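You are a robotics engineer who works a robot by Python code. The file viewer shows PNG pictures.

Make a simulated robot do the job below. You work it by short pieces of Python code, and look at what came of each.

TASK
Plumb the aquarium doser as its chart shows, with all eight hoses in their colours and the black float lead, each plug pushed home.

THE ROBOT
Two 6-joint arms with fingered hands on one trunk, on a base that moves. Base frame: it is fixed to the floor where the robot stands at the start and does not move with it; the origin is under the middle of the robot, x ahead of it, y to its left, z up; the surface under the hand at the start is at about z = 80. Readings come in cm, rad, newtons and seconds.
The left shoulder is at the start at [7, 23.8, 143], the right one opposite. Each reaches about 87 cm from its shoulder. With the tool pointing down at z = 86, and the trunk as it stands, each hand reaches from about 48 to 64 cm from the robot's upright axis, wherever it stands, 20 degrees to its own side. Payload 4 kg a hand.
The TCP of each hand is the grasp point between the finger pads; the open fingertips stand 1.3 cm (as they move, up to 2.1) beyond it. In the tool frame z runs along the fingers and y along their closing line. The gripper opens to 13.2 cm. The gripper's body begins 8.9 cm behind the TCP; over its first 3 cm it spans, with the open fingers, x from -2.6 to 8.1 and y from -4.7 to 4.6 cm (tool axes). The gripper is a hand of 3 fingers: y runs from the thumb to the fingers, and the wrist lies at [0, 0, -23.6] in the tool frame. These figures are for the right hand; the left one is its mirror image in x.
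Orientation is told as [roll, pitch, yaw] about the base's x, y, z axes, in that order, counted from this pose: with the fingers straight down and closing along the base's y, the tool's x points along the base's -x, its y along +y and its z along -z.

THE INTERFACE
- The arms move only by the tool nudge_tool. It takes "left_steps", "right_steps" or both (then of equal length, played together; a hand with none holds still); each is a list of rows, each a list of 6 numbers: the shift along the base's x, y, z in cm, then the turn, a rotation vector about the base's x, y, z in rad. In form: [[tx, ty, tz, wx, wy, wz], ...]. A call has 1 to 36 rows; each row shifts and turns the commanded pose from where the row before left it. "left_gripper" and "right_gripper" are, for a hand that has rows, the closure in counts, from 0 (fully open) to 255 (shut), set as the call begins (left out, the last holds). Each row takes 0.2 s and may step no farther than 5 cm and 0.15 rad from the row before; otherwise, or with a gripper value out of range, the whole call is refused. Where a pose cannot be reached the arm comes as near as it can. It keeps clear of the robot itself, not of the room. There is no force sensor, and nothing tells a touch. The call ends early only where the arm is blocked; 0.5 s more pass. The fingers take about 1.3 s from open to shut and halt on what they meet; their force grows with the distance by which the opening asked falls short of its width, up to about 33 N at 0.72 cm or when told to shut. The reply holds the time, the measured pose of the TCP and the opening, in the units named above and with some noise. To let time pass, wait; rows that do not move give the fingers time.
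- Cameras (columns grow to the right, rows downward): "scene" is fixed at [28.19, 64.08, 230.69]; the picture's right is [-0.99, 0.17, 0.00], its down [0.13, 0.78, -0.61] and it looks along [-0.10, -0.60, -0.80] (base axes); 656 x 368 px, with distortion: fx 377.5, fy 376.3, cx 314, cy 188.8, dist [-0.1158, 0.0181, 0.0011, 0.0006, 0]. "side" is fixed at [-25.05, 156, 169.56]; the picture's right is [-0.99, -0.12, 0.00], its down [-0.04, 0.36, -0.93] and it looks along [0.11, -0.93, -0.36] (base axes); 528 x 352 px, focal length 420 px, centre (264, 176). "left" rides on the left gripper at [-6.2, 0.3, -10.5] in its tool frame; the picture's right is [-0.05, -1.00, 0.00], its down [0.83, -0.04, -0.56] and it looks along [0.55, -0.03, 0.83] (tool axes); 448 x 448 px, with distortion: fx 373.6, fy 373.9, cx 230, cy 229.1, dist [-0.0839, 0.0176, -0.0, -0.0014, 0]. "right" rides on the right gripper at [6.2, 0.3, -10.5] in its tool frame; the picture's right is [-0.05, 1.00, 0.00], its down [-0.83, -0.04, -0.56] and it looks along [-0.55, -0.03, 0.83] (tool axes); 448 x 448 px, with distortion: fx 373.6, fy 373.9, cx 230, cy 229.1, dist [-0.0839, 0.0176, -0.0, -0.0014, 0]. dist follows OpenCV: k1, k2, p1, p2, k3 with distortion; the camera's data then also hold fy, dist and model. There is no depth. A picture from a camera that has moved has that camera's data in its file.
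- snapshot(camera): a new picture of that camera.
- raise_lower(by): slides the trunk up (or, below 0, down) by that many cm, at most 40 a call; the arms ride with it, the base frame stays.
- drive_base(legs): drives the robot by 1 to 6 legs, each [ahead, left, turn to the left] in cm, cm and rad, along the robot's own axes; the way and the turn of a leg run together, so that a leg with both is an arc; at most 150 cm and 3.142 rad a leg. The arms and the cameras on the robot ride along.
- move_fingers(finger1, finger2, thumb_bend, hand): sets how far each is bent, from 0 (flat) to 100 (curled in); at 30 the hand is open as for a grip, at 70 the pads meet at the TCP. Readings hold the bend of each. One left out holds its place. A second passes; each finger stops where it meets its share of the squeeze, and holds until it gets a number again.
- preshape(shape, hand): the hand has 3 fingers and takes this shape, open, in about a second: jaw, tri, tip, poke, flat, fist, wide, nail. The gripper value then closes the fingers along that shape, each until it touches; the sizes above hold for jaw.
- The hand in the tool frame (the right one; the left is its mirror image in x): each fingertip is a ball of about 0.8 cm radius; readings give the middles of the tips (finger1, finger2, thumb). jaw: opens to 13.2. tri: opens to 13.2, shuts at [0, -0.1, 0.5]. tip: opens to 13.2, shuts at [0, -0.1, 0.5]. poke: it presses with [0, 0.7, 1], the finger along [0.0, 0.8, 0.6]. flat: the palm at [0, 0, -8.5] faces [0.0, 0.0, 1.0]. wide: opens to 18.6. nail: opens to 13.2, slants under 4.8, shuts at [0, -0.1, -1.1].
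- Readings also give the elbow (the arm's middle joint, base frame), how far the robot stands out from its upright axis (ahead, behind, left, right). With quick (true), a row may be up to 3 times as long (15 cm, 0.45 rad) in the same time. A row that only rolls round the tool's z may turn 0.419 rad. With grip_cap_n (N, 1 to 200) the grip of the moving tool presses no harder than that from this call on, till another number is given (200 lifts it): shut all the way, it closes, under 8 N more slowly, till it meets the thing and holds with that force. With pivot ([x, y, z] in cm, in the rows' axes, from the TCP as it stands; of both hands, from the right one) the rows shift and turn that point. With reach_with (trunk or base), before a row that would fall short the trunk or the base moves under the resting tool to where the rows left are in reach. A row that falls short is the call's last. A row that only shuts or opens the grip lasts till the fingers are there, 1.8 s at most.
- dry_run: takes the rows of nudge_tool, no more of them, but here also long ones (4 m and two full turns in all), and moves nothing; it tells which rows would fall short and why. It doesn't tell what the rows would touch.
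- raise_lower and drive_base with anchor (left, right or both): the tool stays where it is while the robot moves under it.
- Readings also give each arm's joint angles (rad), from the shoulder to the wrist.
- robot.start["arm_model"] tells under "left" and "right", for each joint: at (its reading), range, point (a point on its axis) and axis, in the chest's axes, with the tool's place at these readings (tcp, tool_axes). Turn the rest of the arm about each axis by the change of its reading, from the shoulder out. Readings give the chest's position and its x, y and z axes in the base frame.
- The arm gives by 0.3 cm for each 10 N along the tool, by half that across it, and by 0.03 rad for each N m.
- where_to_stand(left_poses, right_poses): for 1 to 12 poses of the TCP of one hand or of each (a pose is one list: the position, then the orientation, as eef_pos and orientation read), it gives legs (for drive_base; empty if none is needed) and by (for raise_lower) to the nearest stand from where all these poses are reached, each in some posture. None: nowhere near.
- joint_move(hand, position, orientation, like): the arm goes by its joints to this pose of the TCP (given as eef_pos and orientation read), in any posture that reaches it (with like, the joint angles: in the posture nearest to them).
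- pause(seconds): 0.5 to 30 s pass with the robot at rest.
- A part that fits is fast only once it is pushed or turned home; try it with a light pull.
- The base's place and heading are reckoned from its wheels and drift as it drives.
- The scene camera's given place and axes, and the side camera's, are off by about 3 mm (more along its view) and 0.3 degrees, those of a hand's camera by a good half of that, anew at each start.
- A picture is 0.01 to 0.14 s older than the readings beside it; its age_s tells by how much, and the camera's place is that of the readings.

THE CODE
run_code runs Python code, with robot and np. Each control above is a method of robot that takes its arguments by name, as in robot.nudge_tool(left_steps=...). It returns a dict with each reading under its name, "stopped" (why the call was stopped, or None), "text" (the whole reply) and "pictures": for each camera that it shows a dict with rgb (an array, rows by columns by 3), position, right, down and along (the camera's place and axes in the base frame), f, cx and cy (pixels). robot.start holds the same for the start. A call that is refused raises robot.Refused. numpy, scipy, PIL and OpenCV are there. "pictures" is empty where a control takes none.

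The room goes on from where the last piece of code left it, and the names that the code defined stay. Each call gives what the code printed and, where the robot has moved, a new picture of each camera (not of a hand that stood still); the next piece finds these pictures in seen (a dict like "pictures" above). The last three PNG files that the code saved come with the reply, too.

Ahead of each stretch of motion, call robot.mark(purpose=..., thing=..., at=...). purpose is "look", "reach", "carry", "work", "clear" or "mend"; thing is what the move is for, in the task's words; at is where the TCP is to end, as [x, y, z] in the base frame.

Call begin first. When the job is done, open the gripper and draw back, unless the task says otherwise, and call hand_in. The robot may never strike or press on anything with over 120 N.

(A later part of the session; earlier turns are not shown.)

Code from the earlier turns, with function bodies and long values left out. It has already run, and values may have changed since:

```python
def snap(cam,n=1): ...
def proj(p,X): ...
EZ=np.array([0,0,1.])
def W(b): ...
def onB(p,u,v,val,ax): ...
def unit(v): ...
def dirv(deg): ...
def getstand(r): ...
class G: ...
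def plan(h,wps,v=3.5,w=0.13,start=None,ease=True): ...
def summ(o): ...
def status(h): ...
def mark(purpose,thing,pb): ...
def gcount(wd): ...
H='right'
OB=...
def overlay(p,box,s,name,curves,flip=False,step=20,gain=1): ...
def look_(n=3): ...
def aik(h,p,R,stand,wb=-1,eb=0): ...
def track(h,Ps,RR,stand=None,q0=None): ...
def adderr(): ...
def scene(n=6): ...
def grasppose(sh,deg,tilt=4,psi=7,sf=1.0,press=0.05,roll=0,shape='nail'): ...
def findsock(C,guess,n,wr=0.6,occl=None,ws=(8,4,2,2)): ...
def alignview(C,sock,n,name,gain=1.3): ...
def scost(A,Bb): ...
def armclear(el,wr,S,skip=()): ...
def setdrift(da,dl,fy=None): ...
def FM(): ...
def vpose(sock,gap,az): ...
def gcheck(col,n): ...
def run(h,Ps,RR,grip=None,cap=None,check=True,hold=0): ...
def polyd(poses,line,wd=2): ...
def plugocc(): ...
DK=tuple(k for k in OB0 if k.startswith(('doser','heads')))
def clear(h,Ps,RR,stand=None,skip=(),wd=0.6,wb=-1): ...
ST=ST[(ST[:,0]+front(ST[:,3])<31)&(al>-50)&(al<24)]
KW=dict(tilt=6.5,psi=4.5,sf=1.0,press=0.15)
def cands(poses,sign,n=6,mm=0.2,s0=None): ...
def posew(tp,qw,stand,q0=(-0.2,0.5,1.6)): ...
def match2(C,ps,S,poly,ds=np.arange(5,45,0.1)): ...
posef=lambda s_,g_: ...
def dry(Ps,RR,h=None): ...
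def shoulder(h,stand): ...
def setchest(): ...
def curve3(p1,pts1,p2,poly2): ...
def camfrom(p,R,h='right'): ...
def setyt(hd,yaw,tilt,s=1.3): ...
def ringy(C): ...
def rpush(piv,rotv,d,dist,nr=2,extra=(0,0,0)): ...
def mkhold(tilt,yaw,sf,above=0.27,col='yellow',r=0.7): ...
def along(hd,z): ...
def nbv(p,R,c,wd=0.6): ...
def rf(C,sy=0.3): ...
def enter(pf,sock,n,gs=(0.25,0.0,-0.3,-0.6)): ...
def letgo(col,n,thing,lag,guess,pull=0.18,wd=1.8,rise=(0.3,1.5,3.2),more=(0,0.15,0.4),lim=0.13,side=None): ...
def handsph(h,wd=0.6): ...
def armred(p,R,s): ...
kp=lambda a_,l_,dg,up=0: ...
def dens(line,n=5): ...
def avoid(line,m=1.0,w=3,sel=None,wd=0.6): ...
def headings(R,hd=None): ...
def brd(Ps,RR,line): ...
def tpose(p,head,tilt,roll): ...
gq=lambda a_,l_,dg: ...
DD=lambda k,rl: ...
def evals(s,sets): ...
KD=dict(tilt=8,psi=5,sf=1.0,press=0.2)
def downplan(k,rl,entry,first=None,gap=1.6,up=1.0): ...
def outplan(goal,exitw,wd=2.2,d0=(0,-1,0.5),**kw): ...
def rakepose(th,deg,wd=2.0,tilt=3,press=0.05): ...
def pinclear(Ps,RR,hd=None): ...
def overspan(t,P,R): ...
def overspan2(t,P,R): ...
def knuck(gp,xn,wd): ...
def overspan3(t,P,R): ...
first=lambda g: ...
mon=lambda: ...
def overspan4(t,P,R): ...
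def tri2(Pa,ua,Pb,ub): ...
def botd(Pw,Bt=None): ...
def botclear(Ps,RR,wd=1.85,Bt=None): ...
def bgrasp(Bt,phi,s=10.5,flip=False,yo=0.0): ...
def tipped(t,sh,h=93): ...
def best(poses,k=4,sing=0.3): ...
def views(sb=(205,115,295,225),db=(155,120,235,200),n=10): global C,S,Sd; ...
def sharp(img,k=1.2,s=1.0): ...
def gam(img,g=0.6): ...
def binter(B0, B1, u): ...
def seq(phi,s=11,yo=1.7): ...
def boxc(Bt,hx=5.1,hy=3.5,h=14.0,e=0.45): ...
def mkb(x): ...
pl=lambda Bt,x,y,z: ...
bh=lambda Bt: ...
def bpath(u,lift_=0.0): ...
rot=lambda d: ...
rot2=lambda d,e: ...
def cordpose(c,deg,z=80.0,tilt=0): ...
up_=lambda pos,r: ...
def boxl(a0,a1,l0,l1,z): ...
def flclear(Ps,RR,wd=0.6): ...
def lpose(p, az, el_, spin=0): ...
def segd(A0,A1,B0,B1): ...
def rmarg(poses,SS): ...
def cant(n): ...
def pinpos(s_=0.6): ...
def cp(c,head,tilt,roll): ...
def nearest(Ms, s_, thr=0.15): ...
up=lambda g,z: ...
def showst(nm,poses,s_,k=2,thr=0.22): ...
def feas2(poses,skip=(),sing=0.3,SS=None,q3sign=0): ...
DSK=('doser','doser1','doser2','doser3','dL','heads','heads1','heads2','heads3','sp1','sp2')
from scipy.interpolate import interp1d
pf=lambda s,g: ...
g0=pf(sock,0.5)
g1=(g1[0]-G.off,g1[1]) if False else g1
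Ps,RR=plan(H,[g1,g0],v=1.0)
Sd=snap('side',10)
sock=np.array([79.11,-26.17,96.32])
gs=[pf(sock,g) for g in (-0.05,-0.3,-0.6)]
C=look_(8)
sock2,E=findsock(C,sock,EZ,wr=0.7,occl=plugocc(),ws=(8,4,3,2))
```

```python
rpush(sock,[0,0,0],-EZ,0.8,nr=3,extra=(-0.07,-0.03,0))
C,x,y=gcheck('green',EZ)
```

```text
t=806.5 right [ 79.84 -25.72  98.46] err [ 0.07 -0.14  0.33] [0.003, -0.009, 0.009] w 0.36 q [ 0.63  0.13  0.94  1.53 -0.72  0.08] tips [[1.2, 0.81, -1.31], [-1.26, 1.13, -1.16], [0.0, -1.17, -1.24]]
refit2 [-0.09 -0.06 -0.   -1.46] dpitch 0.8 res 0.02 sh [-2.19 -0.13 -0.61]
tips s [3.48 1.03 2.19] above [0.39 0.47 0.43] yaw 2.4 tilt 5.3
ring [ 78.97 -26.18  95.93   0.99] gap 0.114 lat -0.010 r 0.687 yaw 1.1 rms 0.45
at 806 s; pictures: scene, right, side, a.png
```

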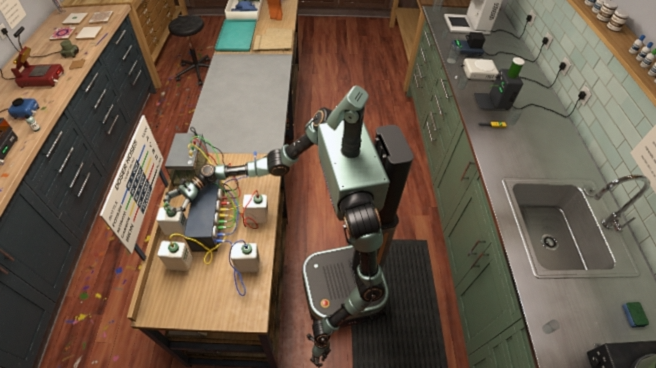

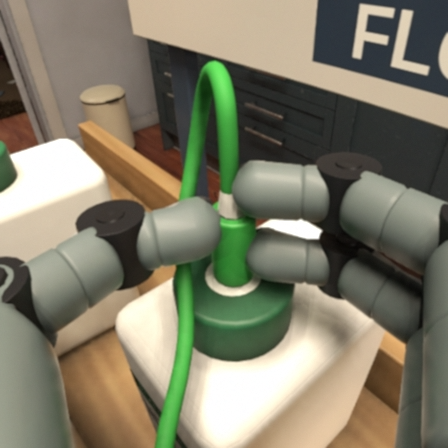

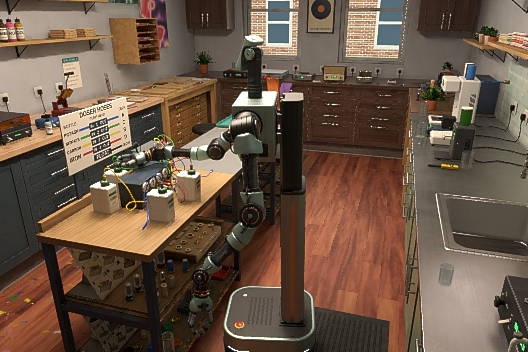

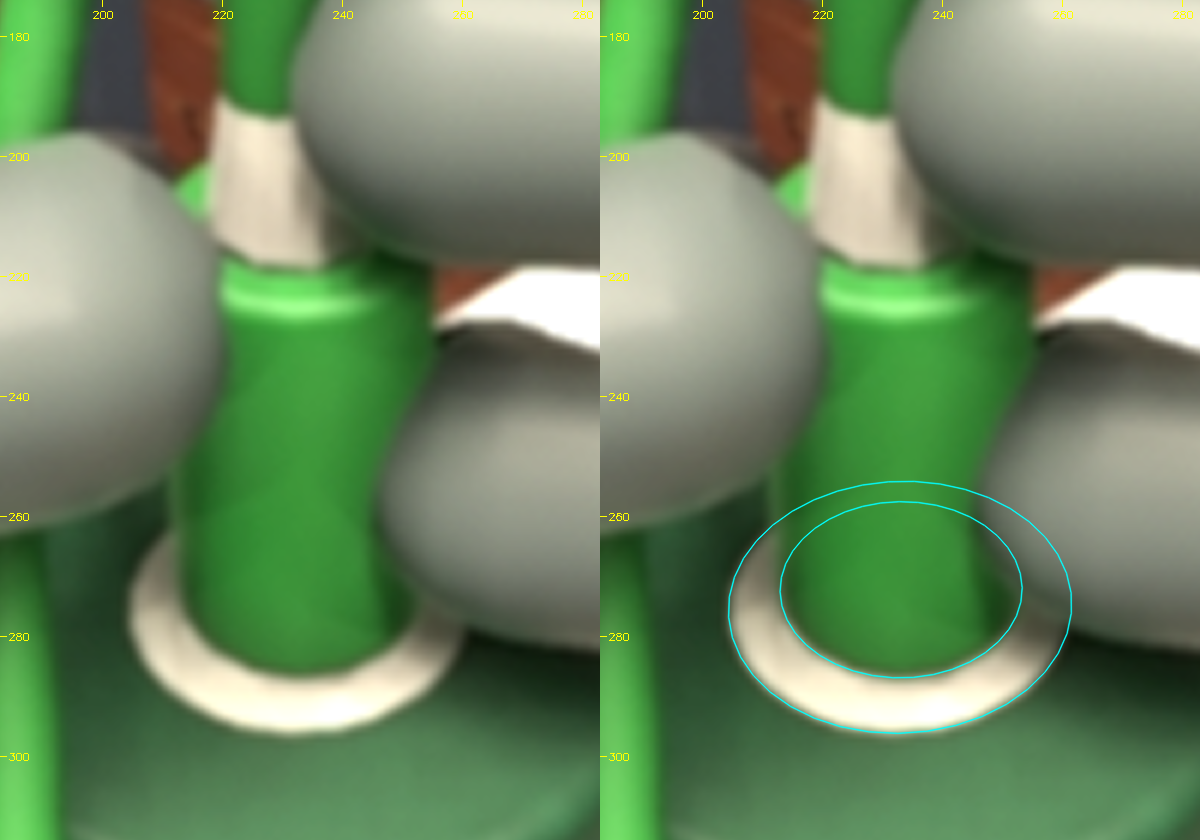

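```python
hd=dict(G.hold);hd['d']=unit(hd['d']+np.array([0,0.012,0.03]));G.hold=hd
print(cant(EZ))
rpush(pinpos(0.4),cant(EZ),-EZ,0.38)
C,x,y=gcheck('green',EZ)
```

```text
[-0.02  0.    0.  ]
t=807.2 right [ 79.77 -25.74  98.17] err [-0.   -0.21  0.43] [0.009, -0.007, 0.006] w 0.36 q [ 0.64  0.13  0.95  1.51 -0.72  0.09] tips [[1.2, 0.81, -1.31], [-1.26, 1.13, -1.16], [0.0, -1.17, -1.24]]
refit2 [-0.08  0.02 -0.   -0.41] dpitch 0.4 res -0.00 sh [-2.12 -0.11 -0.63]
tips s [3.4  0.96 2.13] above [0.3  0.43 0.36] yaw 2.2 tilt 6.6
ring [ 79.03 -26.13  95.63   0.99] gap 0.014 lat -0.009 r 0.688 yaw -0.1 rms 0.34
at 807 s; pictures: scene, side, a.png
```

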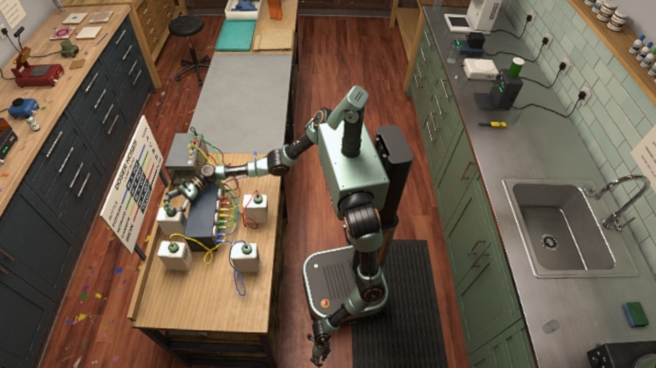

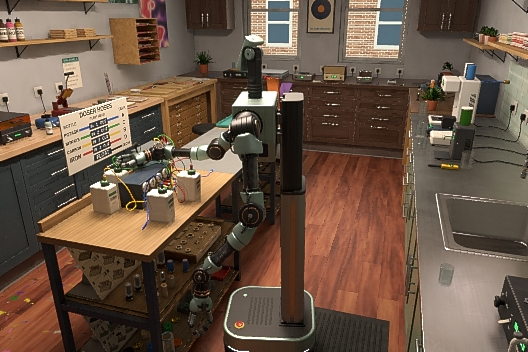

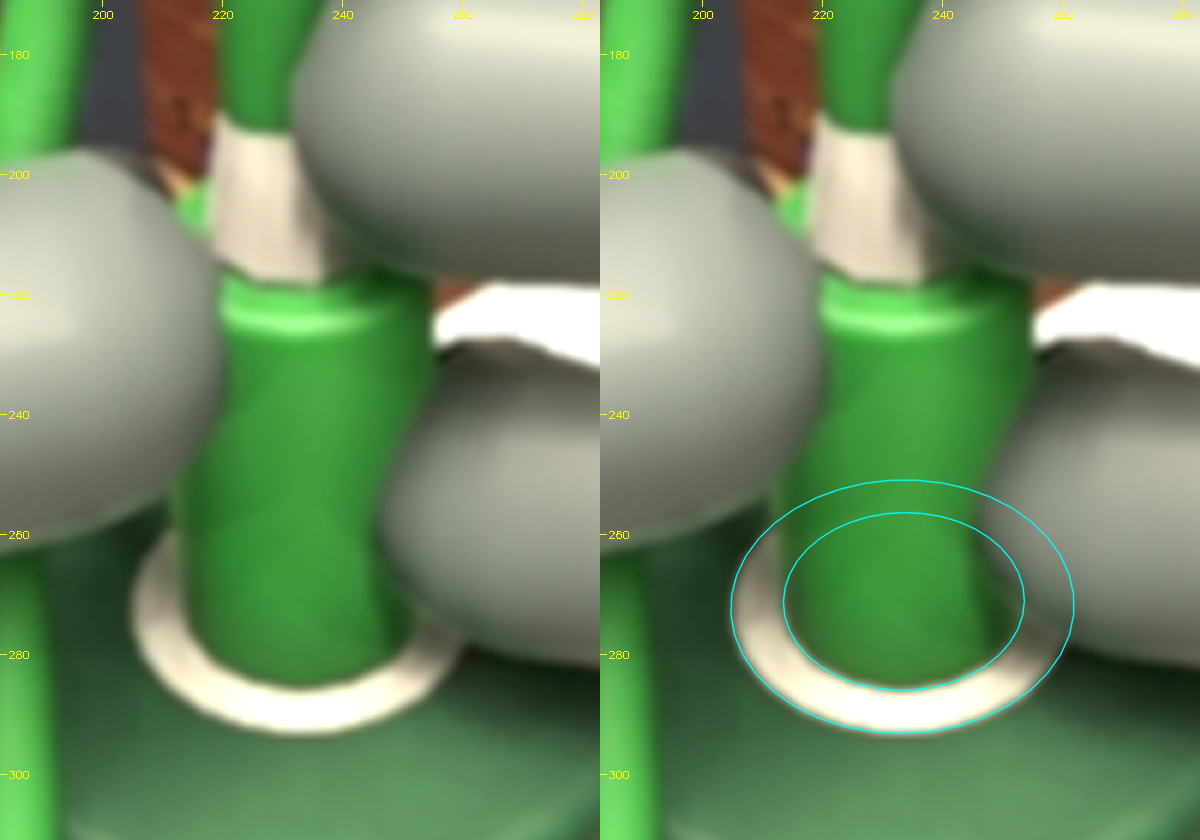

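```python
C=letgo('green',EZ,'green hose plug in NITRATE bottle',0.52,np.r_[x[:2],96.18],pull=0.15,wd=2.0,rise=(0.3,1.5,3.2),more=(0.05,0.3,0.7))
Sd=snap('side',10); overlay(Sd,np.array((95,125,185,205)),10,'b.png',[],step=10);
```

```text
t=807.9 right [ 79.8  -25.74  98.17] err [ 0.03 -0.21 -0.24] [0.005, 0.001, 0.011] w 0.33 q [ 0.63  0.13  0.96  1.49 -0.72  0.12] tips [[1.2, 0.81, -1.31], [-1.26, 1.13, -1.16], [0.0, -1.17, -1.24]]
refit2 [ 0.03 -0.02 -0.   -0.43] dpitch 0.1 res 0.00 sh [-2.14 -0.13 -0.63]
tips s [3.43 0.99 2.14] above [0.3  0.43 0.37] yaw 2.6 tilt 6.4
ring [ 79.02 -26.12  96.28   0.99] gap 0.018 lat -0.013 r 0.687 yaw -0.0 rms 0.33
t=809.8 right [ 77.46 -28.07  99.31] err [-0.05 -0.3  -0.1 ] [0.005, 0.0, 0.008] w 2.11 q [ 0.53  0.18  1.15  1.45 -0.74  0.25] tips [[1.19, 1.8, -1.12], [-1.17, 1.77, -1.05], [-0.05, -1.9, -1.2]]
ring [ 79.19 -25.83  96.18   1.01] gap 0.037 lat 0.001 r 0.687 yaw 0.4 rms 0.39
at 810 s; pictures: scene, right, side, a.png, b.png
```

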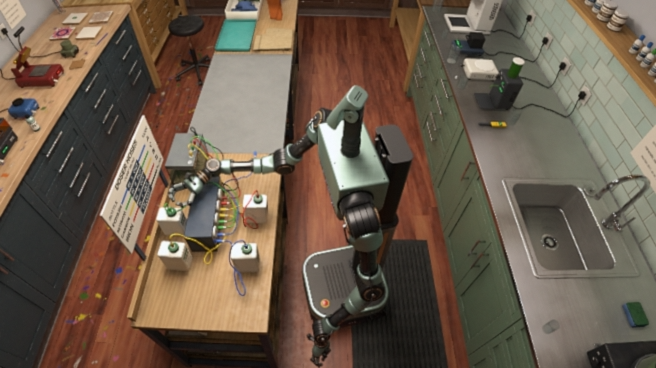

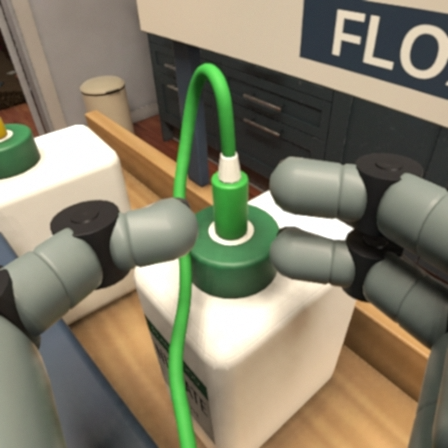

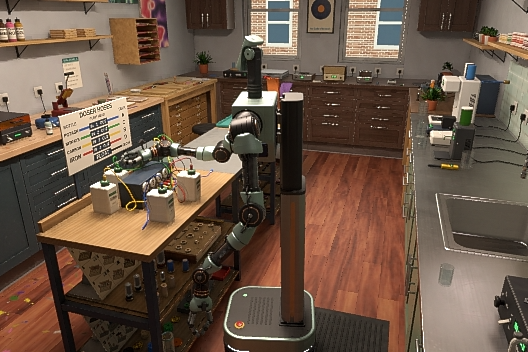

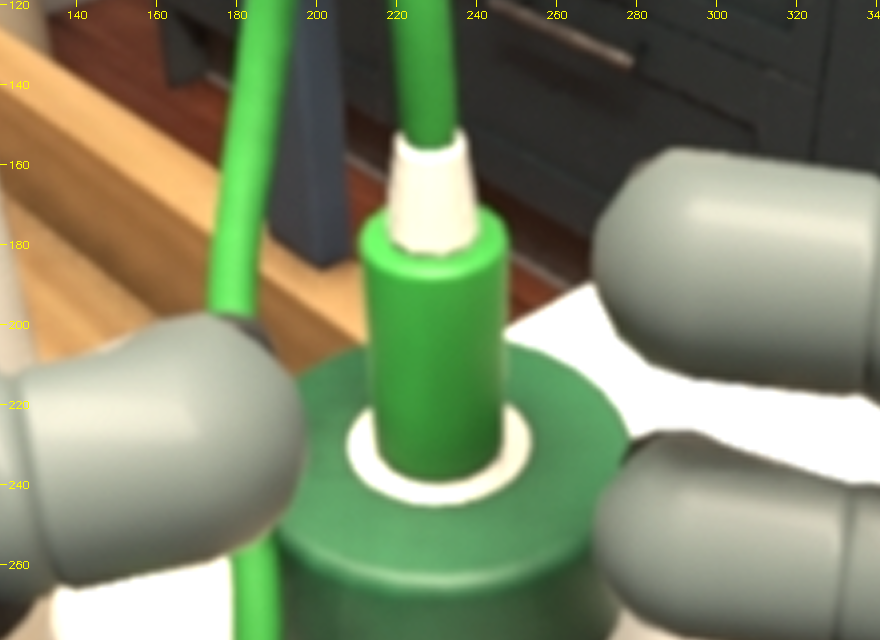

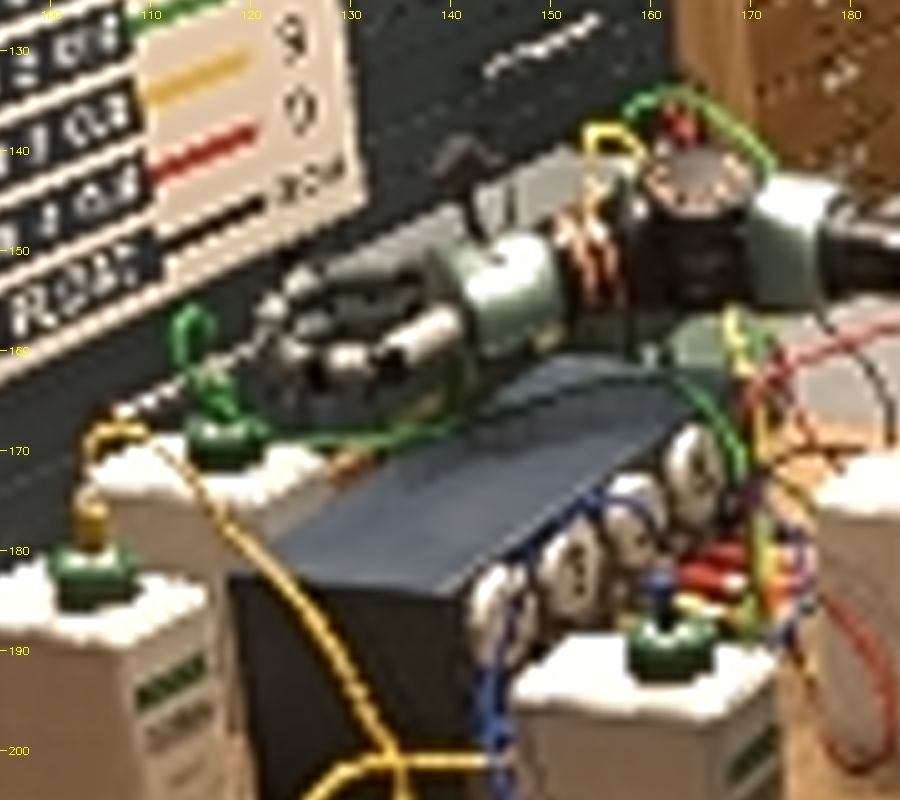

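```python
S=scene(16);overlay(S,np.array((160,115,290,250)),7,'a.png',[],step=10);
print(KD,KW)
```

```text
{'tilt': 8, 'psi': 5, 'sf': 1.0, 'press': 0.2} {'tilt': 6.5, 'psi': 4.5, 'sf': 1.0, 'press': 0.15}
at 810 s; pictures: a.png
```

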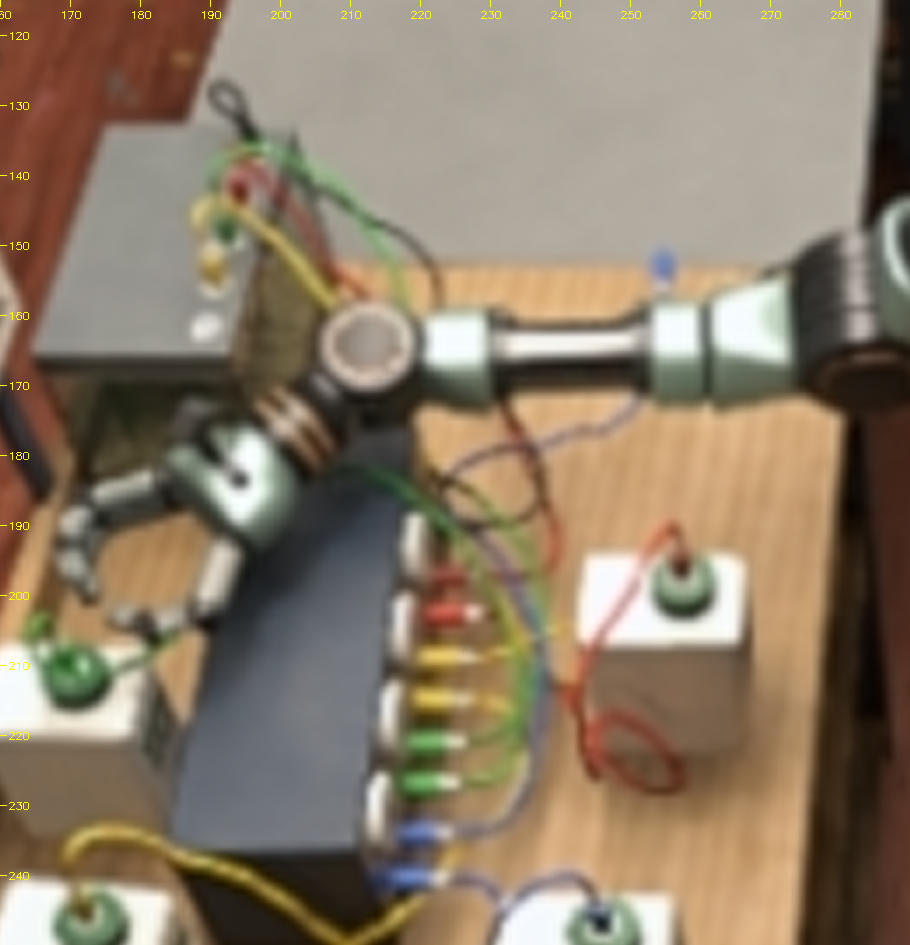

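```python
Sd=snap('side',16)
def tric(sc,sd,pr=True):
    sd=np.array(sd,float);f=interp1d(np.arange(len(sd)),sd,axis=0);dd=f(np.linspace(0,len(sd)-1,300));out=[]
    for u in sc:
        r_=[tri2(S,u,Sd,v) for v in dd];i=int(np.argmin([x[1] for x in r_]));out.append(r_[i][0])
        if pr: print(u,dd[i].round(1),r_[i][0],round(r_[i][1],2))
    return np.array(out)
print('A',onB(S,189.3,162,97,2),'N',onB(S,170.5,210.3,96.3,2),'blue',onB(S,254.6,152.8,80.7,2))
overlay(Sd,np.array((135,120,195,190)),14,'b.png',[],step=5,gain=1.2);
overlay(S,np.array((180,122,245,195)),14,'a.png',[],step=5,gain=1.1);
print({k:v for k,v in OB.items() if k in('tank','pI','sp2','sp1','pF','pD','pY','pP')} if isinstance(OB,dict) else None, list(OB), DK, DSK)
```

```text
A [ 75.73 -47.96  97.  ] N [ 78.56 -20.77  96.3 ] blue [ 48.59 -68.92  80.7 ]
{'tank': (array([ 72.9, -72.5,  80. ]), array([ 87.6, -49.4,  97. ])), 'pF': (array([ 74.6, -70. ,  97. ]), array([ 81.6, -68.4, 106. ])), 'pI': (array([ 40.1, -34.9,  96. ]), array([ 47.6, -20.9, 104.6])), 'pD': (array([ 70.1, -65.9,  95. ]), array([ 76.6, -60.9, 105. ])), 'sp1': (array([ 52.1, -61.9,  80. ]), array([ 71.6, -43.9,  90. ])), 'sp2': (array([ 62.6, -69.9,  80. ]), array([ 76.6, -50.9, 106. ])), 'pY': (array([ 65.6, -13.9,  92. ]), array([ 75.1,  -7.4, 104. ])), 'pP': (array([41.6, -9.9, 94. ]), array([ 51.6,   0.1, 105. ]))} ['table', 'doser', 'heads', 'tank', 'FR', 'FL', 'BL', 'BR', 'cFR', 'cFL', 'cBL', 'cBR', 'chart', 'rail', 'pF', 'pI', 'pD', 'rD', 'doser1', 'doser2', 'doser3', 'heads1', 'heads2', 'heads3', 'blk', 'pC', 'sp1', 'sp2', 'dL', 'pY', 'pP', 'pB'] ('doser', 'heads', 'doser1', 'doser2', 'doser3', 'heads1', 'heads2', 'heads3') ('doser', 'doser1', 'doser2', 'doser3', 'dL', 'heads', 'heads1', 'heads2', 'heads3', 'sp1', 'sp2')
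at 810 s; pictures: b.png, a.png
```

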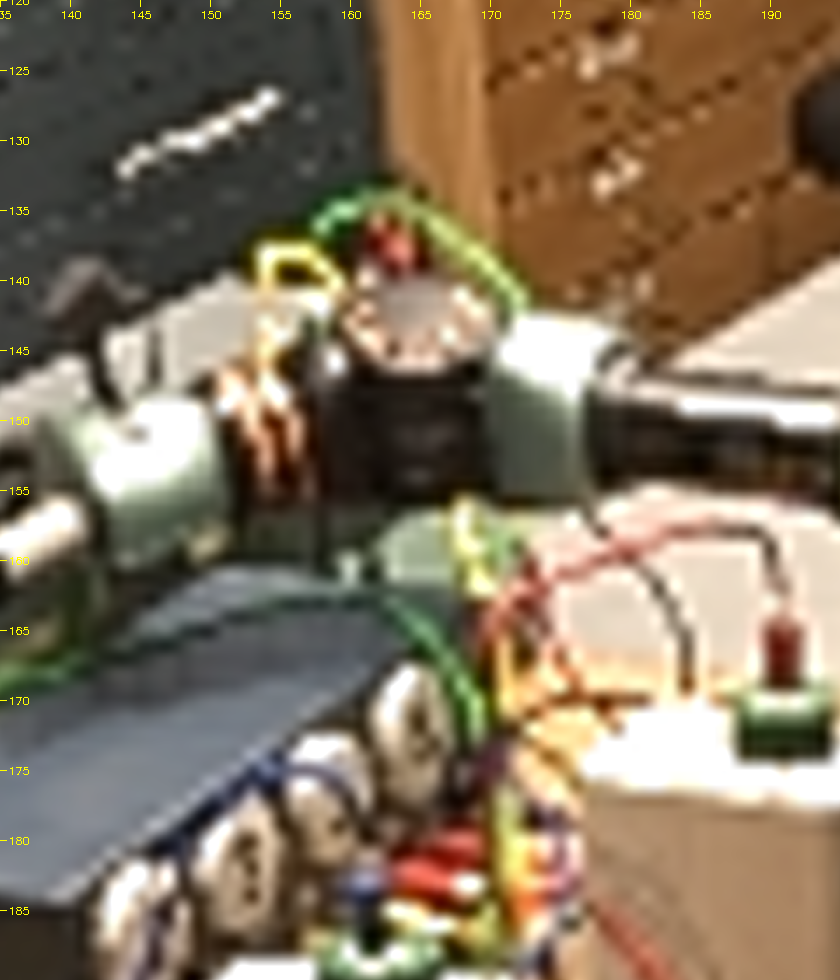

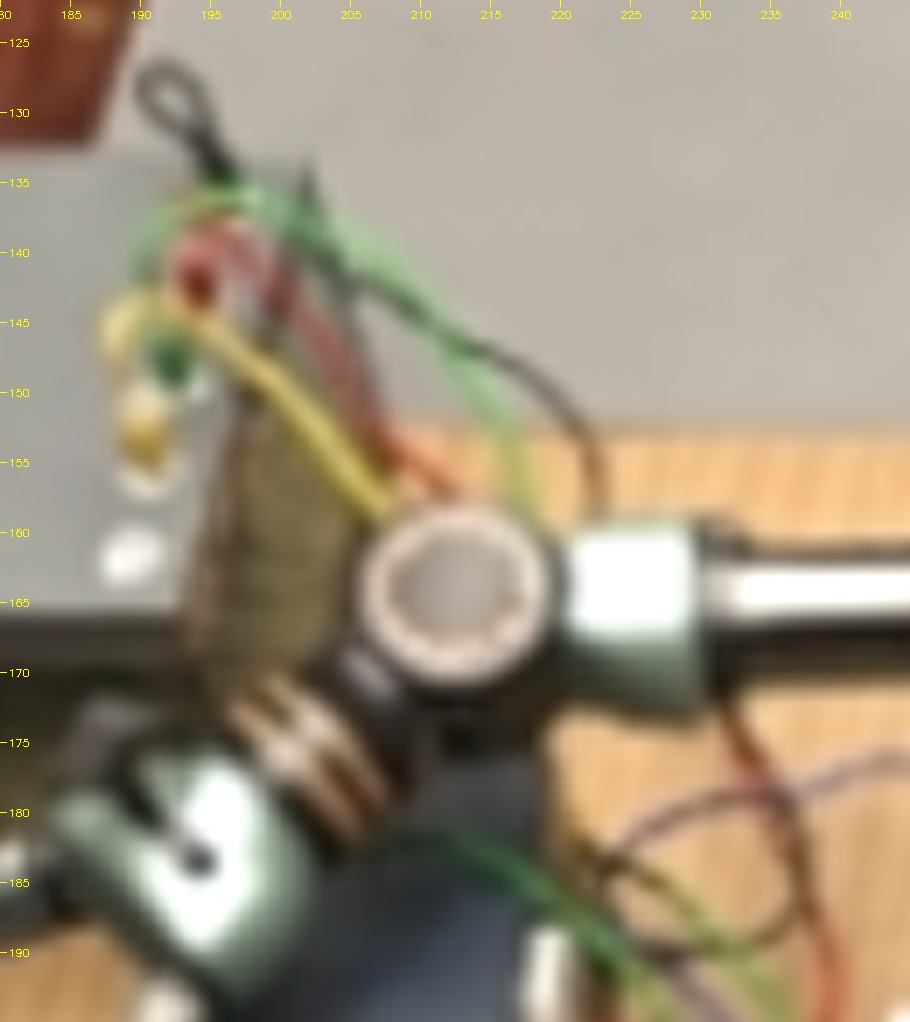

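```python
Y2=tric([(188.7,146),(192,143.7),(197,147.5),(202,152.5),(207,158.5),(212,165),(216,171)],[(154,141),(154.5,138.5),(157.5,138.5),(159,141),(165,150),(168,156),(170,162),(171,170)])
G2=tric([(190.3,140),(193,137),(197,136),(202,138),(208,142),(213,148),(217,155),(217.3,160)],[(157,138),(160,135),(163,134.3),(167,137),(172,142),(175,149),(174,155),(171,159)])
print(ST.shape, [np.unique(ST[:,i].round(2)) for i in range(4)])
```

```text
(188.7, 146) [154.5 138.5] [ 75.4  -52.5  103.25] 0.01
(192, 143.7) [158.4 140. ] [ 74.89 -55.61 101.56] 0.0
(197, 147.5) [161.6 145. ] [ 73.19 -55.84  98.66] 0.02
(202, 152.5) [164.  148.6] [ 70.6  -53.78  97.35] 0.01
(207, 158.5) [171. 170.] [ 74.21 -65.54  79.67] 0.0
(212, 165) [170.5 166.3] [ 68.27 -55.3   86.29] 0.0
(216, 171) [167.2 154.4] [ 61.29 -41.06  98.74] 0.0
(190.3, 140) [158.1 136.9] [ 75.56 -56.63 103.05] 0.0
(193, 137) [160.8 134.8] [ 74.14 -57.47 104.22] 0.01
(197, 136) [171.2 158.7] [ 82.59 -81.24  81.06] 0.0
(202, 138) [167.8 137.8] [ 70.38 -58.54 102.45] 0.0
(208, 142) [174.5 151.7] [ 71.28 -66.5   91.46] 0.01
(213, 148) [173.4 145.3] [ 64.92 -54.72  99.53] 0.0
(217, 155) [172. 142.] [ 60.51 -45.85 104.38] 0.0
(217.3, 160) [173.8 155.3] [ 63.15 -51.18  94.86] 0.01
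(51786, 4) [array([-14., -12., -10.,  -8.,  -6.,  -4.,  -2.,   0.,   2.,   4.,   6.]), array([-136., -133., -130., -127., -124., -121., -118., -115., -112., -109., -106., -103., -100.,  -97.,  -94.,  -91.,  -88.,  -85.,  -82.,  -79.,
        -76.,  -73.,  -70.,  -67.,  -64.,  -61.,  -58.,  -55.,  -52.,  -49.,  -46.,  -43.,  -40.,  -37.,  -34.,  -31.,  -28.,  -25.,  -22.,  -19.,
        -16.,  -13.,  -10.,   -7.,   -4.,   -1.,    2.,    5.,    8.,   11.,   14.,   17.,   20.,   23.]), array([119., 124., 129., 134., 139., 144., 149.]), array([0.1, 0.2, 0.3, 0.4, 0.5, 0.6, 0.7, 0.8, 0.9, 1. , 1.1, 1.2, 1.3, 1.4, 1.5, 1.6])]
at 810 s; pictures: none, as the robot has not moved
```

```python
setdrift(-0.4,-5.2)
dA=np.array([-0.5,-5.3,0]);capA=np.array([75.73,-47.96,97])+dA
Y2=np.array([(75.4,-52.5,97),(75.4,-52.5,103.3),(74.3,-53.5,103.3),(72.5,-53.5,100.5),(70.6,-53.8,97.3),(68,-52,94),(65.5,-50,91),(63.5,-48.5,88),(61,-44,83)])+dA
G2=np.array([(75.5,-56.6,97),(75.56,-56.63,103.05),(74.14,-57.47,104.22),(70.38,-58.54,102.45),(67.5,-57.5,100.5),(64.92,-55.5,98.5),(63.2,-53,96),(63.15,-51.18,94.5),(63,-48,88)])+dA
G.hold=dict(sh=np.array([-2.2,-0.1,-0.58]),d=unit([-0.995,-0.02,0.1]),n=unit([-0.1,0,-0.995]),r=0.7,pin=1.0,col='blue',L=2.64)
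bl=np.array([48.59-2.3,-68.92-1.3-3.9,80.7])
gpB=grasppose(bl,-90,**KW);hvB=(gpB[0]+[0,0,6],gpB[1])
s0=getstand(G.r);print(s0)
print('pick',aik(H,*gpB,s0[None],-1)[:2])
MB=feas2([gpB,hvB],skip=DSK)
for az in (110,120,130,140,150,160,170):
    ps=[vpose(capA,-1,az),vpose(capA,5,az)]
    print('az',az,'Y2',polyd(ps,Y2,0.6),'G2',polyd(ps,G2,0.6),clear(H,[ps[0][0]],[ps[0][1]],s0,skip=('sp1','sp2')))
    q,m,_,_=aik(H,*ps[0],s0[None],-1);print('   here',q.round(2),m.round(2))
    M=feas2(ps,skip=('sp1','sp2'));c=scost(s0,ST)[0]
    for nm,MM in (('A',M),('both',np.minimum(M,MB))):
        j=np.argmin(c+300*np.clip(0.22-MM,0,1));print('   ',nm,ST[j].round(2),round(MM[j],2),round(c[j]),aik(H,*ps[0],ST[j],-1)[0].round(2),aik(H,*gpB,ST[j],-1)[0].round(2))
```

```text
[ -1.96 -21.9  128.01   0.15]
pick (array([[-0.11,  0.97,  1.51,  0.87, -1.42,  0.04]]), array([0.59]))
az 110 Y2 [3.6 3.9] G2 [7.7 8. ] {'tank': (0.3, 0, 1), 'pI': (0.6, 0, 48), 'pB': (2.3, 0, 4), 'heads': (2.99, 0, 29), 'doser': (2.19, 0, 29)}
   here [[ 1.06 -0.05  0.19 -1.55 -1.4  -2.84]] [-1.]
    A [ -2.  -19.  134.    0.9] 0.17 65 [-0.21  0.97  1.17 -0.3  -1.7  -2.71] [-1.47  1.14  1.06  2.82 -0.39 -0.89]
    both [  2.  -22.  129.    0.1] -0.05 20 [ 0.81 -0.12  0.63 -1.58 -1.41 -3.03] [-0.17  0.96  1.6   0.84 -1.41  0.06]
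az 120 Y2 [3.4 3.7] G2 [7.5 7.8] {'pI': (-4.3, 0, 48), 'tank': (0.3, 0, 1), 'pB': (1.8, 0, 4), 'cFR': (2.6, 0, 48), 'heads': (2.95, 0, 29), 'doser': (2.19, 0, 29)}
   here [[ 0.73 -0.04  0.82 -1.51 -1.23  3.13]] [-0.13]
    A [ -2.  -22.  129.    0.8] 0.13 44 [-0.2   0.99  1.48 -0.41 -1.73 -2.87] [-1.9   1.57  1.44 -1.73 -0.27 -2.23]
    both [ -2.  -22.  129.    0.1] -0.05 2 [ 0.82 -0.09  0.62 -1.58 -1.22 -3.04] [ 0.03  0.82  1.46  0.71 -1.5  -0.06]
az 130 Y2 [3.2 3.5] G2 [6.9 7.2] {'pI': (-2.8, 0, 47), 'tank': (0.3, 0, 1), 'cFR': (0.7, 0, 48), 'pB': (1.2, 0, 4), 'FR': (2.9, 0, 48), 'heads': (3.2, 0, 29), 'doser': (2.19, 0, 29)}
   here [[ 0.57 -0.01  1.09 -1.42 -1.04  2.98]] [0.02]
    A [  2.  -22.  119.    0.5] 0.17 50 [ 0.12  0.67  1.83 -0.76 -1.57  2.82] [-1.12  1.57  1.86  0.93 -0.62  1.11]
    both [ -4.  -22.  129.    0.2] -0.05 3 [ 0.61  0.05  0.99 -1.4  -1.05  3.05] [-0.11  0.98  1.43  0.89 -1.38  0.03]
az 140 Y2 [2.7 3. ] G2 [6.3 6.6] {'pI': (-0.4, 0, 47), 'tank': (0.3, 0, 1), 'pB': (0.7, 0, 4), 'cFR': (1.1, 0, 48), 'FR': (2.4, 0, 48), 'heads': (3.23, 0, 29), 'doser': (2.55, 0, 29)}
   here [[ 0.45  0.05  1.27 -1.28 -0.87  2.86]] [0.14]
    A [  2.  -31.  129.    0.4] 0.14 30 [ 0.18  0.15  1.6  -1.21 -1.14  2.86] [-0.97  1.57  1.88  1.02 -0.74  0.94]
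    both [ -8.  -34.  124.    0.3] 0.1 44 [ 0.64  0.01  1.09 -1.36 -1.03  2.89] [-0.1   1.    1.69  0.88 -1.56  0.33]
az 150 Y2 [2.1 2.4] G2 [5.8 6. ] {'pB': (-0.2, 0, 8), 'tank': (0.3, 0, 1), 'pI': (2.1, 0, 46), 'cFR': (3.3, 0, 47), 'rD': (3.6, 0, 9), 'FR': (3.7, 0, 48), 'heads': (3.87, 0, 29), 'doser': (2.93, 0, 27)}
   here [[ 0.36  0.12  1.4  -1.09 -0.71  2.73]] [0.27]
    A [  0.  -22.  129.    0.2] 0.2 3 [ 0.25  0.19  1.5  -1.05 -0.76  2.76] [-0.36  1.15  1.57  1.04 -1.22  0.17]
    both [ -4.  -22.  129.    0.2] 0.18 3 [ 0.38  0.18  1.32 -1.1  -0.71  2.82] [-0.11  0.98  1.43  0.89 -1.38  0.03]
az 160 Y2 [1.3 1.8] G2 [5.3 5.5] {'pB': (-1.1, 0, 8), 'tank': (0.2, 0, 5), 'rD': (2.7, 0, 9), 'pC': (3.4, 0, 8), 'doser': (2.93, 0, 27)}
   here [[ 0.29  0.22  1.47 -0.85 -0.56  2.6 ]] [0.41]
    A [ -2.  -22.  129.    0.2] 0.31 2 [ 0.24  0.28  1.49 -0.87 -0.58  2.69] [-0.23  1.06  1.5   0.96 -1.31  0.09]
    both [ -2.  -22.  129.    0.1] 0.29 2 [ 0.34  0.13  1.39 -0.93 -0.49  2.6 ] [ 0.03  0.82  1.46  0.71 -1.5  -0.06]
az 170 Y2 [0.4 1.3] G2 [4.  4.8] {'pB': (-1.1, 0, 8), 'tank': (0.2, 0, 5), 'rD': (2.0, 0, 9), 'pC': (2.4, 0, 8), 'pD': (3.6, 0, 9), 'doser': (3.21, 0, 27)}
   here [[ 0.24  0.32  1.5  -0.55 -0.41  2.41]] [0.59]
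    A [ -2.  -22.  129.    0.2] 0.27 2 [ 0.19  0.39  1.52 -0.63 -0.42  2.57] [-0.23  1.06  1.5   0.96 -1.31  0.09]
    both [  0.  -22.  129.    0.1] 0.22 3 [ 0.23  0.24  1.52 -0.56 -0.37  2.34] [-0.07  0.89  1.53  0.78 -1.46  0.  ]
at 810 s; pictures: none, as the robot has not moved
```

```python
bp=[(254.5,157.5),(254,166),(251,171.5),(247,175),(243,176.3),(234,179),(227,180),(223.5,183),(225,188),(229,192),(234,198),(237.3,204),(238,212),(237,222),(235,229),(231,233),(225,233.5)]
zs=[80.6,80.3,80.3,80.3,80.3,81,81.5,82,82,82,82,81.5,81,81,82,83.5,84]
BL=np.array([onB(S,u,v,z,2) for (u,v),z in zip(bp,zs)]);print(BL);print(np.linalg.norm(np.diff(BL,axis=0),axis=1).cumsum())
hv=(gpB[0]+[0,0,5],gpB[1])
print(hv[0])
p0,R0=G.cmd[H]
print(p0,R0[:,2])
```

```text
[[ 48.3  -65.62  80.6 ]
 [ 48.   -59.91  80.3 ]
 [ 49.16 -56.14  80.3 ]
 [ 50.97 -53.78  80.3 ]
 [ 52.94 -52.89  80.3 ]
 [ 57.17 -50.52  81.  ]
 [ 60.52 -49.43  81.5 ]
 [ 61.87 -47.1   82.  ]
 [ 60.63 -43.96  82.  ]
 [ 58.26 -41.51  82.  ]
 [ 55.27 -37.9   82.  ]
 [ 53.32 -34.72  81.5 ]
 [ 52.5  -30.43  81.  ]
 [ 52.26 -24.81  81.  ]
 [ 52.46 -20.4   82.  ]
 [ 53.64 -17.38  83.5 ]
 [ 56.2  -16.78  84.  ]]
[ 5.73  9.67 12.65 14.8  19.7  23.26 26.   29.38 32.79 37.47 41.24 45.64 51.26 55.79 59.36 62.04]
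[ 46.37 -72.03  84.84]
[ 77.52 -27.77  99.41] [ 0.7   0.7  -0.12]
at 810 s; pictures: none, as the robot has not moved
```

```python
p0,R0=G.cmd[H]
hv=(gpB[0]+[0,0,5.0],gpB[1])
wps=[(p0+[-2.2,-2.4,4.5],tpose((0,0,0),-135,-79,0)[1]),tpose((68,-40,111),-127,-60,0),tpose((56,-57,107),-108,-28,0),tpose((47.5,-69.5,94),-89,-1,0),hv]
Ps,RR=plan(H,wps,v=4.0,w=0.135)
o=track(H,Ps,RR);print(len(Ps),summ(o));print(clear(H,Ps,RR,wd=2.4))
print(polyd(list(zip(Ps,RR)),Y2,2.4));print(polyd(list(zip(Ps,RR)),G2,2.4))
print(dry(Ps,RR))
for x_ in o[::2]: print(x_[0].round(2),round(x_[1],2))
```

```text
19 rows 19 minmargin -1.00@13 maxstep 0.29 endq [-0.17  1.15  1.62  1.03 -1.42  0.14] elbowz 102
{'blk': (1.0, 18, 8), 'sp2': (1.9, 1, 29), 'cBR': (3.5, 0, 1)}
[12.5 14.4 15.6 15.7 14.5 13.5 12.7 12.3 12.3 13.  14.  14.8 15.7 16.6 17.4 17.7 18.1 18.5 18.6]
[10.3 12.4 14.8 17.4 18.1 16.3 14.7 13.4 11.8 10.4  9.9 10.  10.1 10.8 11.7 12.6 14.  15.6 16. ]
True
[ 0.51  0.2   1.26  1.32 -0.77  0.42] 0.6
[ 0.49  0.36  1.53  1.16 -1.    0.81] 0.76
[ 0.53  0.59  1.65  1.26 -1.25  0.97] 0.76
[ 0.53  0.79  1.66  1.41 -1.45  0.92] 0.56
[ 0.49  0.96  1.64  1.51 -1.61  0.79] 0.4
[ 0.43  1.09  1.61  1.53 -1.75  0.63] 0.26
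[ 0.17  1.32  1.65  1.6  -1.6   0.44] 0.4
[-0.21  1.57  1.69  1.65 -1.31  0.29] -1
[-0.27  1.43  1.68  1.36 -1.31  0.23] 0.69
[-0.17  1.15  1.62  1.03 -1.42  0.14] 0.59
at 810 s; pictures: scene, side
```

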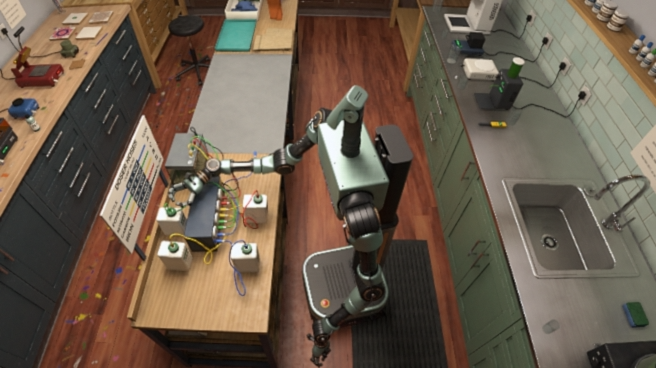

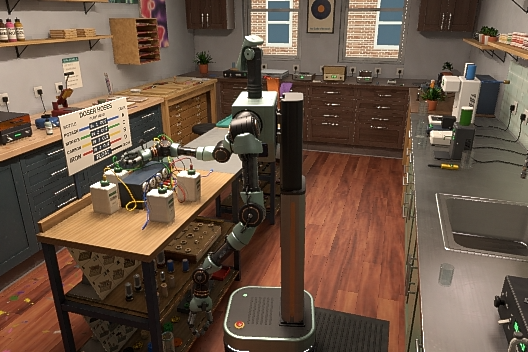

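```python
for z in (124,128,132,136,140):
    s=s0.copy();s[2]=z
    print(z)
    for nm,ps in (('pick',gpB),('up10',(gpB[0]+[1,2,10],gpB[1])),('up20',tpose((52,-60,100),-120,0,0)),('mid',tpose((58,-52,108),-200,-20,0)),('A',vpose(capA,-1,155)),('A+5',vpose(capA,5,155))):
        q,m,el,wr=aik(H,*ps,s[None],-1);print('  ',nm,q[0].round(2),m.round(2),armclear(el,np.broadcast_to(wr,el.shape),s[None],skip=DSK).round(1))
```

```text
124
   pick [-0.15  1.11  1.6   0.99 -1.43  0.12] [0.58] [11.3]
   up10 [-0.24  1.49  1.76  1.34 -1.37  0.3 ] [0.64] [17.2]
   up20 [ 0.48  0.9   1.78  1.   -2.16  0.87] [-0.15] [20.3]
   mid [ 0.72  0.51  1.94  0.42 -2.31  2.14] [-0.3] [13.8]
   A [ 0.34  0.18  1.54 -0.84 -0.7   2.51] [0.49] [3.8]
   A+5 [ 0.4   0.2   1.65 -0.69 -0.82  2.33] [0.6] [3.9]
128
   pick [-0.11  0.98  1.51  0.87 -1.42  0.04] [0.59] [11.3]
   up10 [-0.13  1.24  1.72  1.12 -1.5   0.22] [0.51] [17.2]
   up20 [ 0.38  0.89  1.77  0.96 -2.06  0.85] [-0.05] [20.3]
   mid [ 0.61  0.52  1.96  0.42 -2.21  2.16] [-0.2] [15.3]
   A [ 0.32  0.17  1.44 -0.98 -0.63  2.67] [0.33] [3.7]
   A+5 [ 0.35  0.19  1.58 -0.78 -0.74  2.45] [0.56] [3.9]
132
   pick [-0.06  0.86  1.4   0.77 -1.38 -0.04] [0.63] [11.3]
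   up10 [-0.1   1.09  1.65  0.98 -1.51  0.15] [0.49] [17.2]
   up20 [ 0.31  0.86  1.75  0.91 -1.98  0.82] [0.03] [20.3]
   mid [ 0.5   0.52  1.96  0.41 -2.11  2.17] [-0.1] [16.7]
   A [ 0.32  0.15  1.32 -1.15 -0.58  2.86] [0.14] [3.6]
   A+5 [ 0.33  0.17  1.5  -0.9  -0.67  2.58] [0.42] [4.]
136
   pick [-0.01  0.76  1.27  0.68 -1.32 -0.11] [0.63] [11.3]
   up10 [-0.07  0.97  1.57  0.86 -1.49  0.08] [0.51] [17.2]
   up20 [ 0.25  0.81  1.71  0.84 -1.9   0.78] [0.11] [20.3]
   mid [ 0.41  0.51  1.95  0.39 -2.01  2.17] [0.] [18.1]
   A [ 0.33  0.14  1.18 -1.36 -0.54  3.1 ] [-0.1] [3.5]
   A+5 [ 0.31  0.16  1.39 -1.06 -0.6   2.76] [0.25] [4.1]
140
   pick [ 0.05  0.68  1.11  0.61 -1.23 -0.19] [0.47] [11.3]
   up10 [-0.04  0.86  1.47  0.75 -1.45  0.01] [0.55] [17.2]
   up20 [ 0.21  0.76  1.65  0.77 -1.82  0.74] [0.18] [20.3]
   mid [ 0.33  0.49  1.92  0.35 -1.9   2.16] [0.1] [19.3]
   A [ 0.36  0.13  1.   -1.62 -0.53 -2.9 ] [0.1] [3.4]
   A+5 [ 0.32  0.15  1.26 -1.25 -0.55  2.97] [0.03] [4.3]
at 810 s; pictures: none, as the robot has not moved
```

```python
wps=[(p0+[-2.2,-2.4,4.5],tpose((0,0,0),-135,-78,0)[1]),tpose((68,-38.5,108),-127,-58,0),tpose((56,-51.5,101.5),-110,-28,0),tpose((48.5,-65,90.5),-92,-4,0),hv]
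Ps,RR=plan(H,wps,v=4.0,w=0.135)
o=track(H,Ps,RR);print(len(Ps),summ(o));print(clear(H,Ps,RR,wd=2.4))
print(polyd(list(zip(Ps,RR)),Y2,2.4));print(polyd(list(zip(Ps,RR)),G2,2.4))
print(dry(Ps,RR))
for p,x_ in zip(Ps[::2],o[::2]): print(p,x_[0].round(2),round(x_[1],2))
```

```text
18 rows 18 minmargin 0.33@9 maxstep 0.24 endq [-0.17  1.15  1.62  1.03 -1.42  0.14] elbowz 102
{'sp2': (-0.1, 8, 9), 'blk': (1.0, 17, 8), 'sp1': (1.5, 14, 2), 'cBR': (3.5, 0, 1)}
[12.6 14.5 15.6 15.3 13.8 12.8 12.2 11.8 11.7 11.2 11.1 11.1 11.5 12.4 13.7 15.5 17.6 18.6]
[10.5 12.7 14.8 17.  17.6 16.  14.  11.6  9.3  7.3  6.2  6.2  6.5  7.6  9.6 12.1 15.  16. ]
True
[ 76.78 -28.55 101.36] [ 0.51  0.2   1.26  1.31 -0.77  0.43] 0.6
[ 73.04 -32.75 105.94] [ 0.49  0.35  1.53  1.14 -1.02  0.82] 0.75
[ 68.08 -38.41 108.  ] [ 0.51  0.57  1.65  1.21 -1.31  0.96] 0.7
[ 63.01 -43.65 106.52] [ 0.47  0.74  1.7   1.32 -1.49  0.91] 0.52
[ 58.07 -48.85 103.24] [ 0.38  0.88  1.73  1.38 -1.61  0.81] 0.39
[ 54.21 -54.15  99.68] [ 0.28  1.    1.73  1.38 -1.67  0.66] 0.34
[ 51.03 -59.5   95.22] [ 0.11  1.11  1.73  1.33 -1.62  0.48] 0.39
[ 48.5  -64.99  90.51] [-0.02  1.15  1.7   1.21 -1.57  0.3 ] 0.44
[ 46.69 -70.71  85.9 ] [-0.16  1.16  1.64  1.08 -1.44  0.17] 0.57
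at 810 s; pictures: scene, side
```

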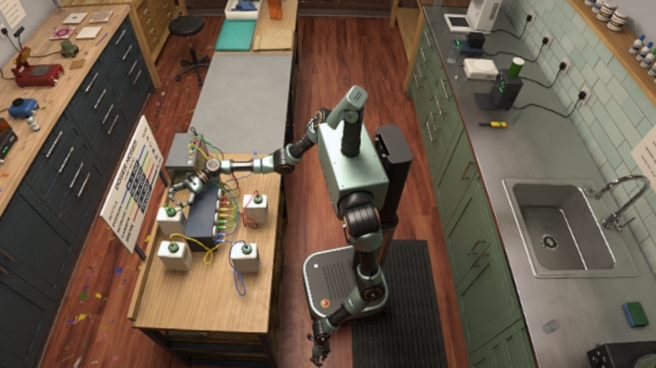

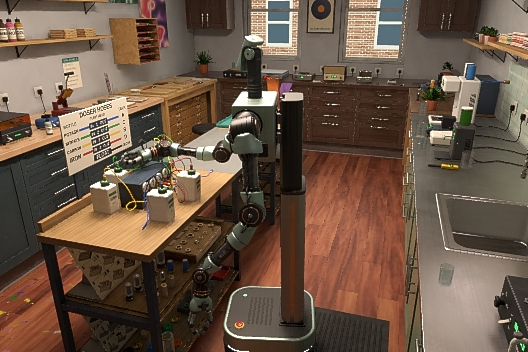

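```python
mark('reach','blue hose plug (for tank A)',hv[0])
G.errs=[np.zeros(3)];G.off=np.zeros(3)
run(H,Ps,RR,grip=gcount(2.4));status(H);adderr()
views((160,120,270,245),(95,120,215,215))
overlay(C,np.array((0,0,448,448)),2,'c.png',[proj(C,W(bl))],gain=1.1,step=40);
```

```text
t=813.8 right [ 46.42 -72.27  84.69] err [ 0.05 -0.24 -0.15] [0.005, 0.014, -0.004] w 2.35 q [-0.15  1.15  1.6   1.03 -1.44  0.13] tips [[1.18, 2.05, -1.11], [-1.2, 2.05, -1.09], [0.05, -2.09, -1.18]]
at 814 s; pictures: scene, right, side, a.png, b.png, c.png
```

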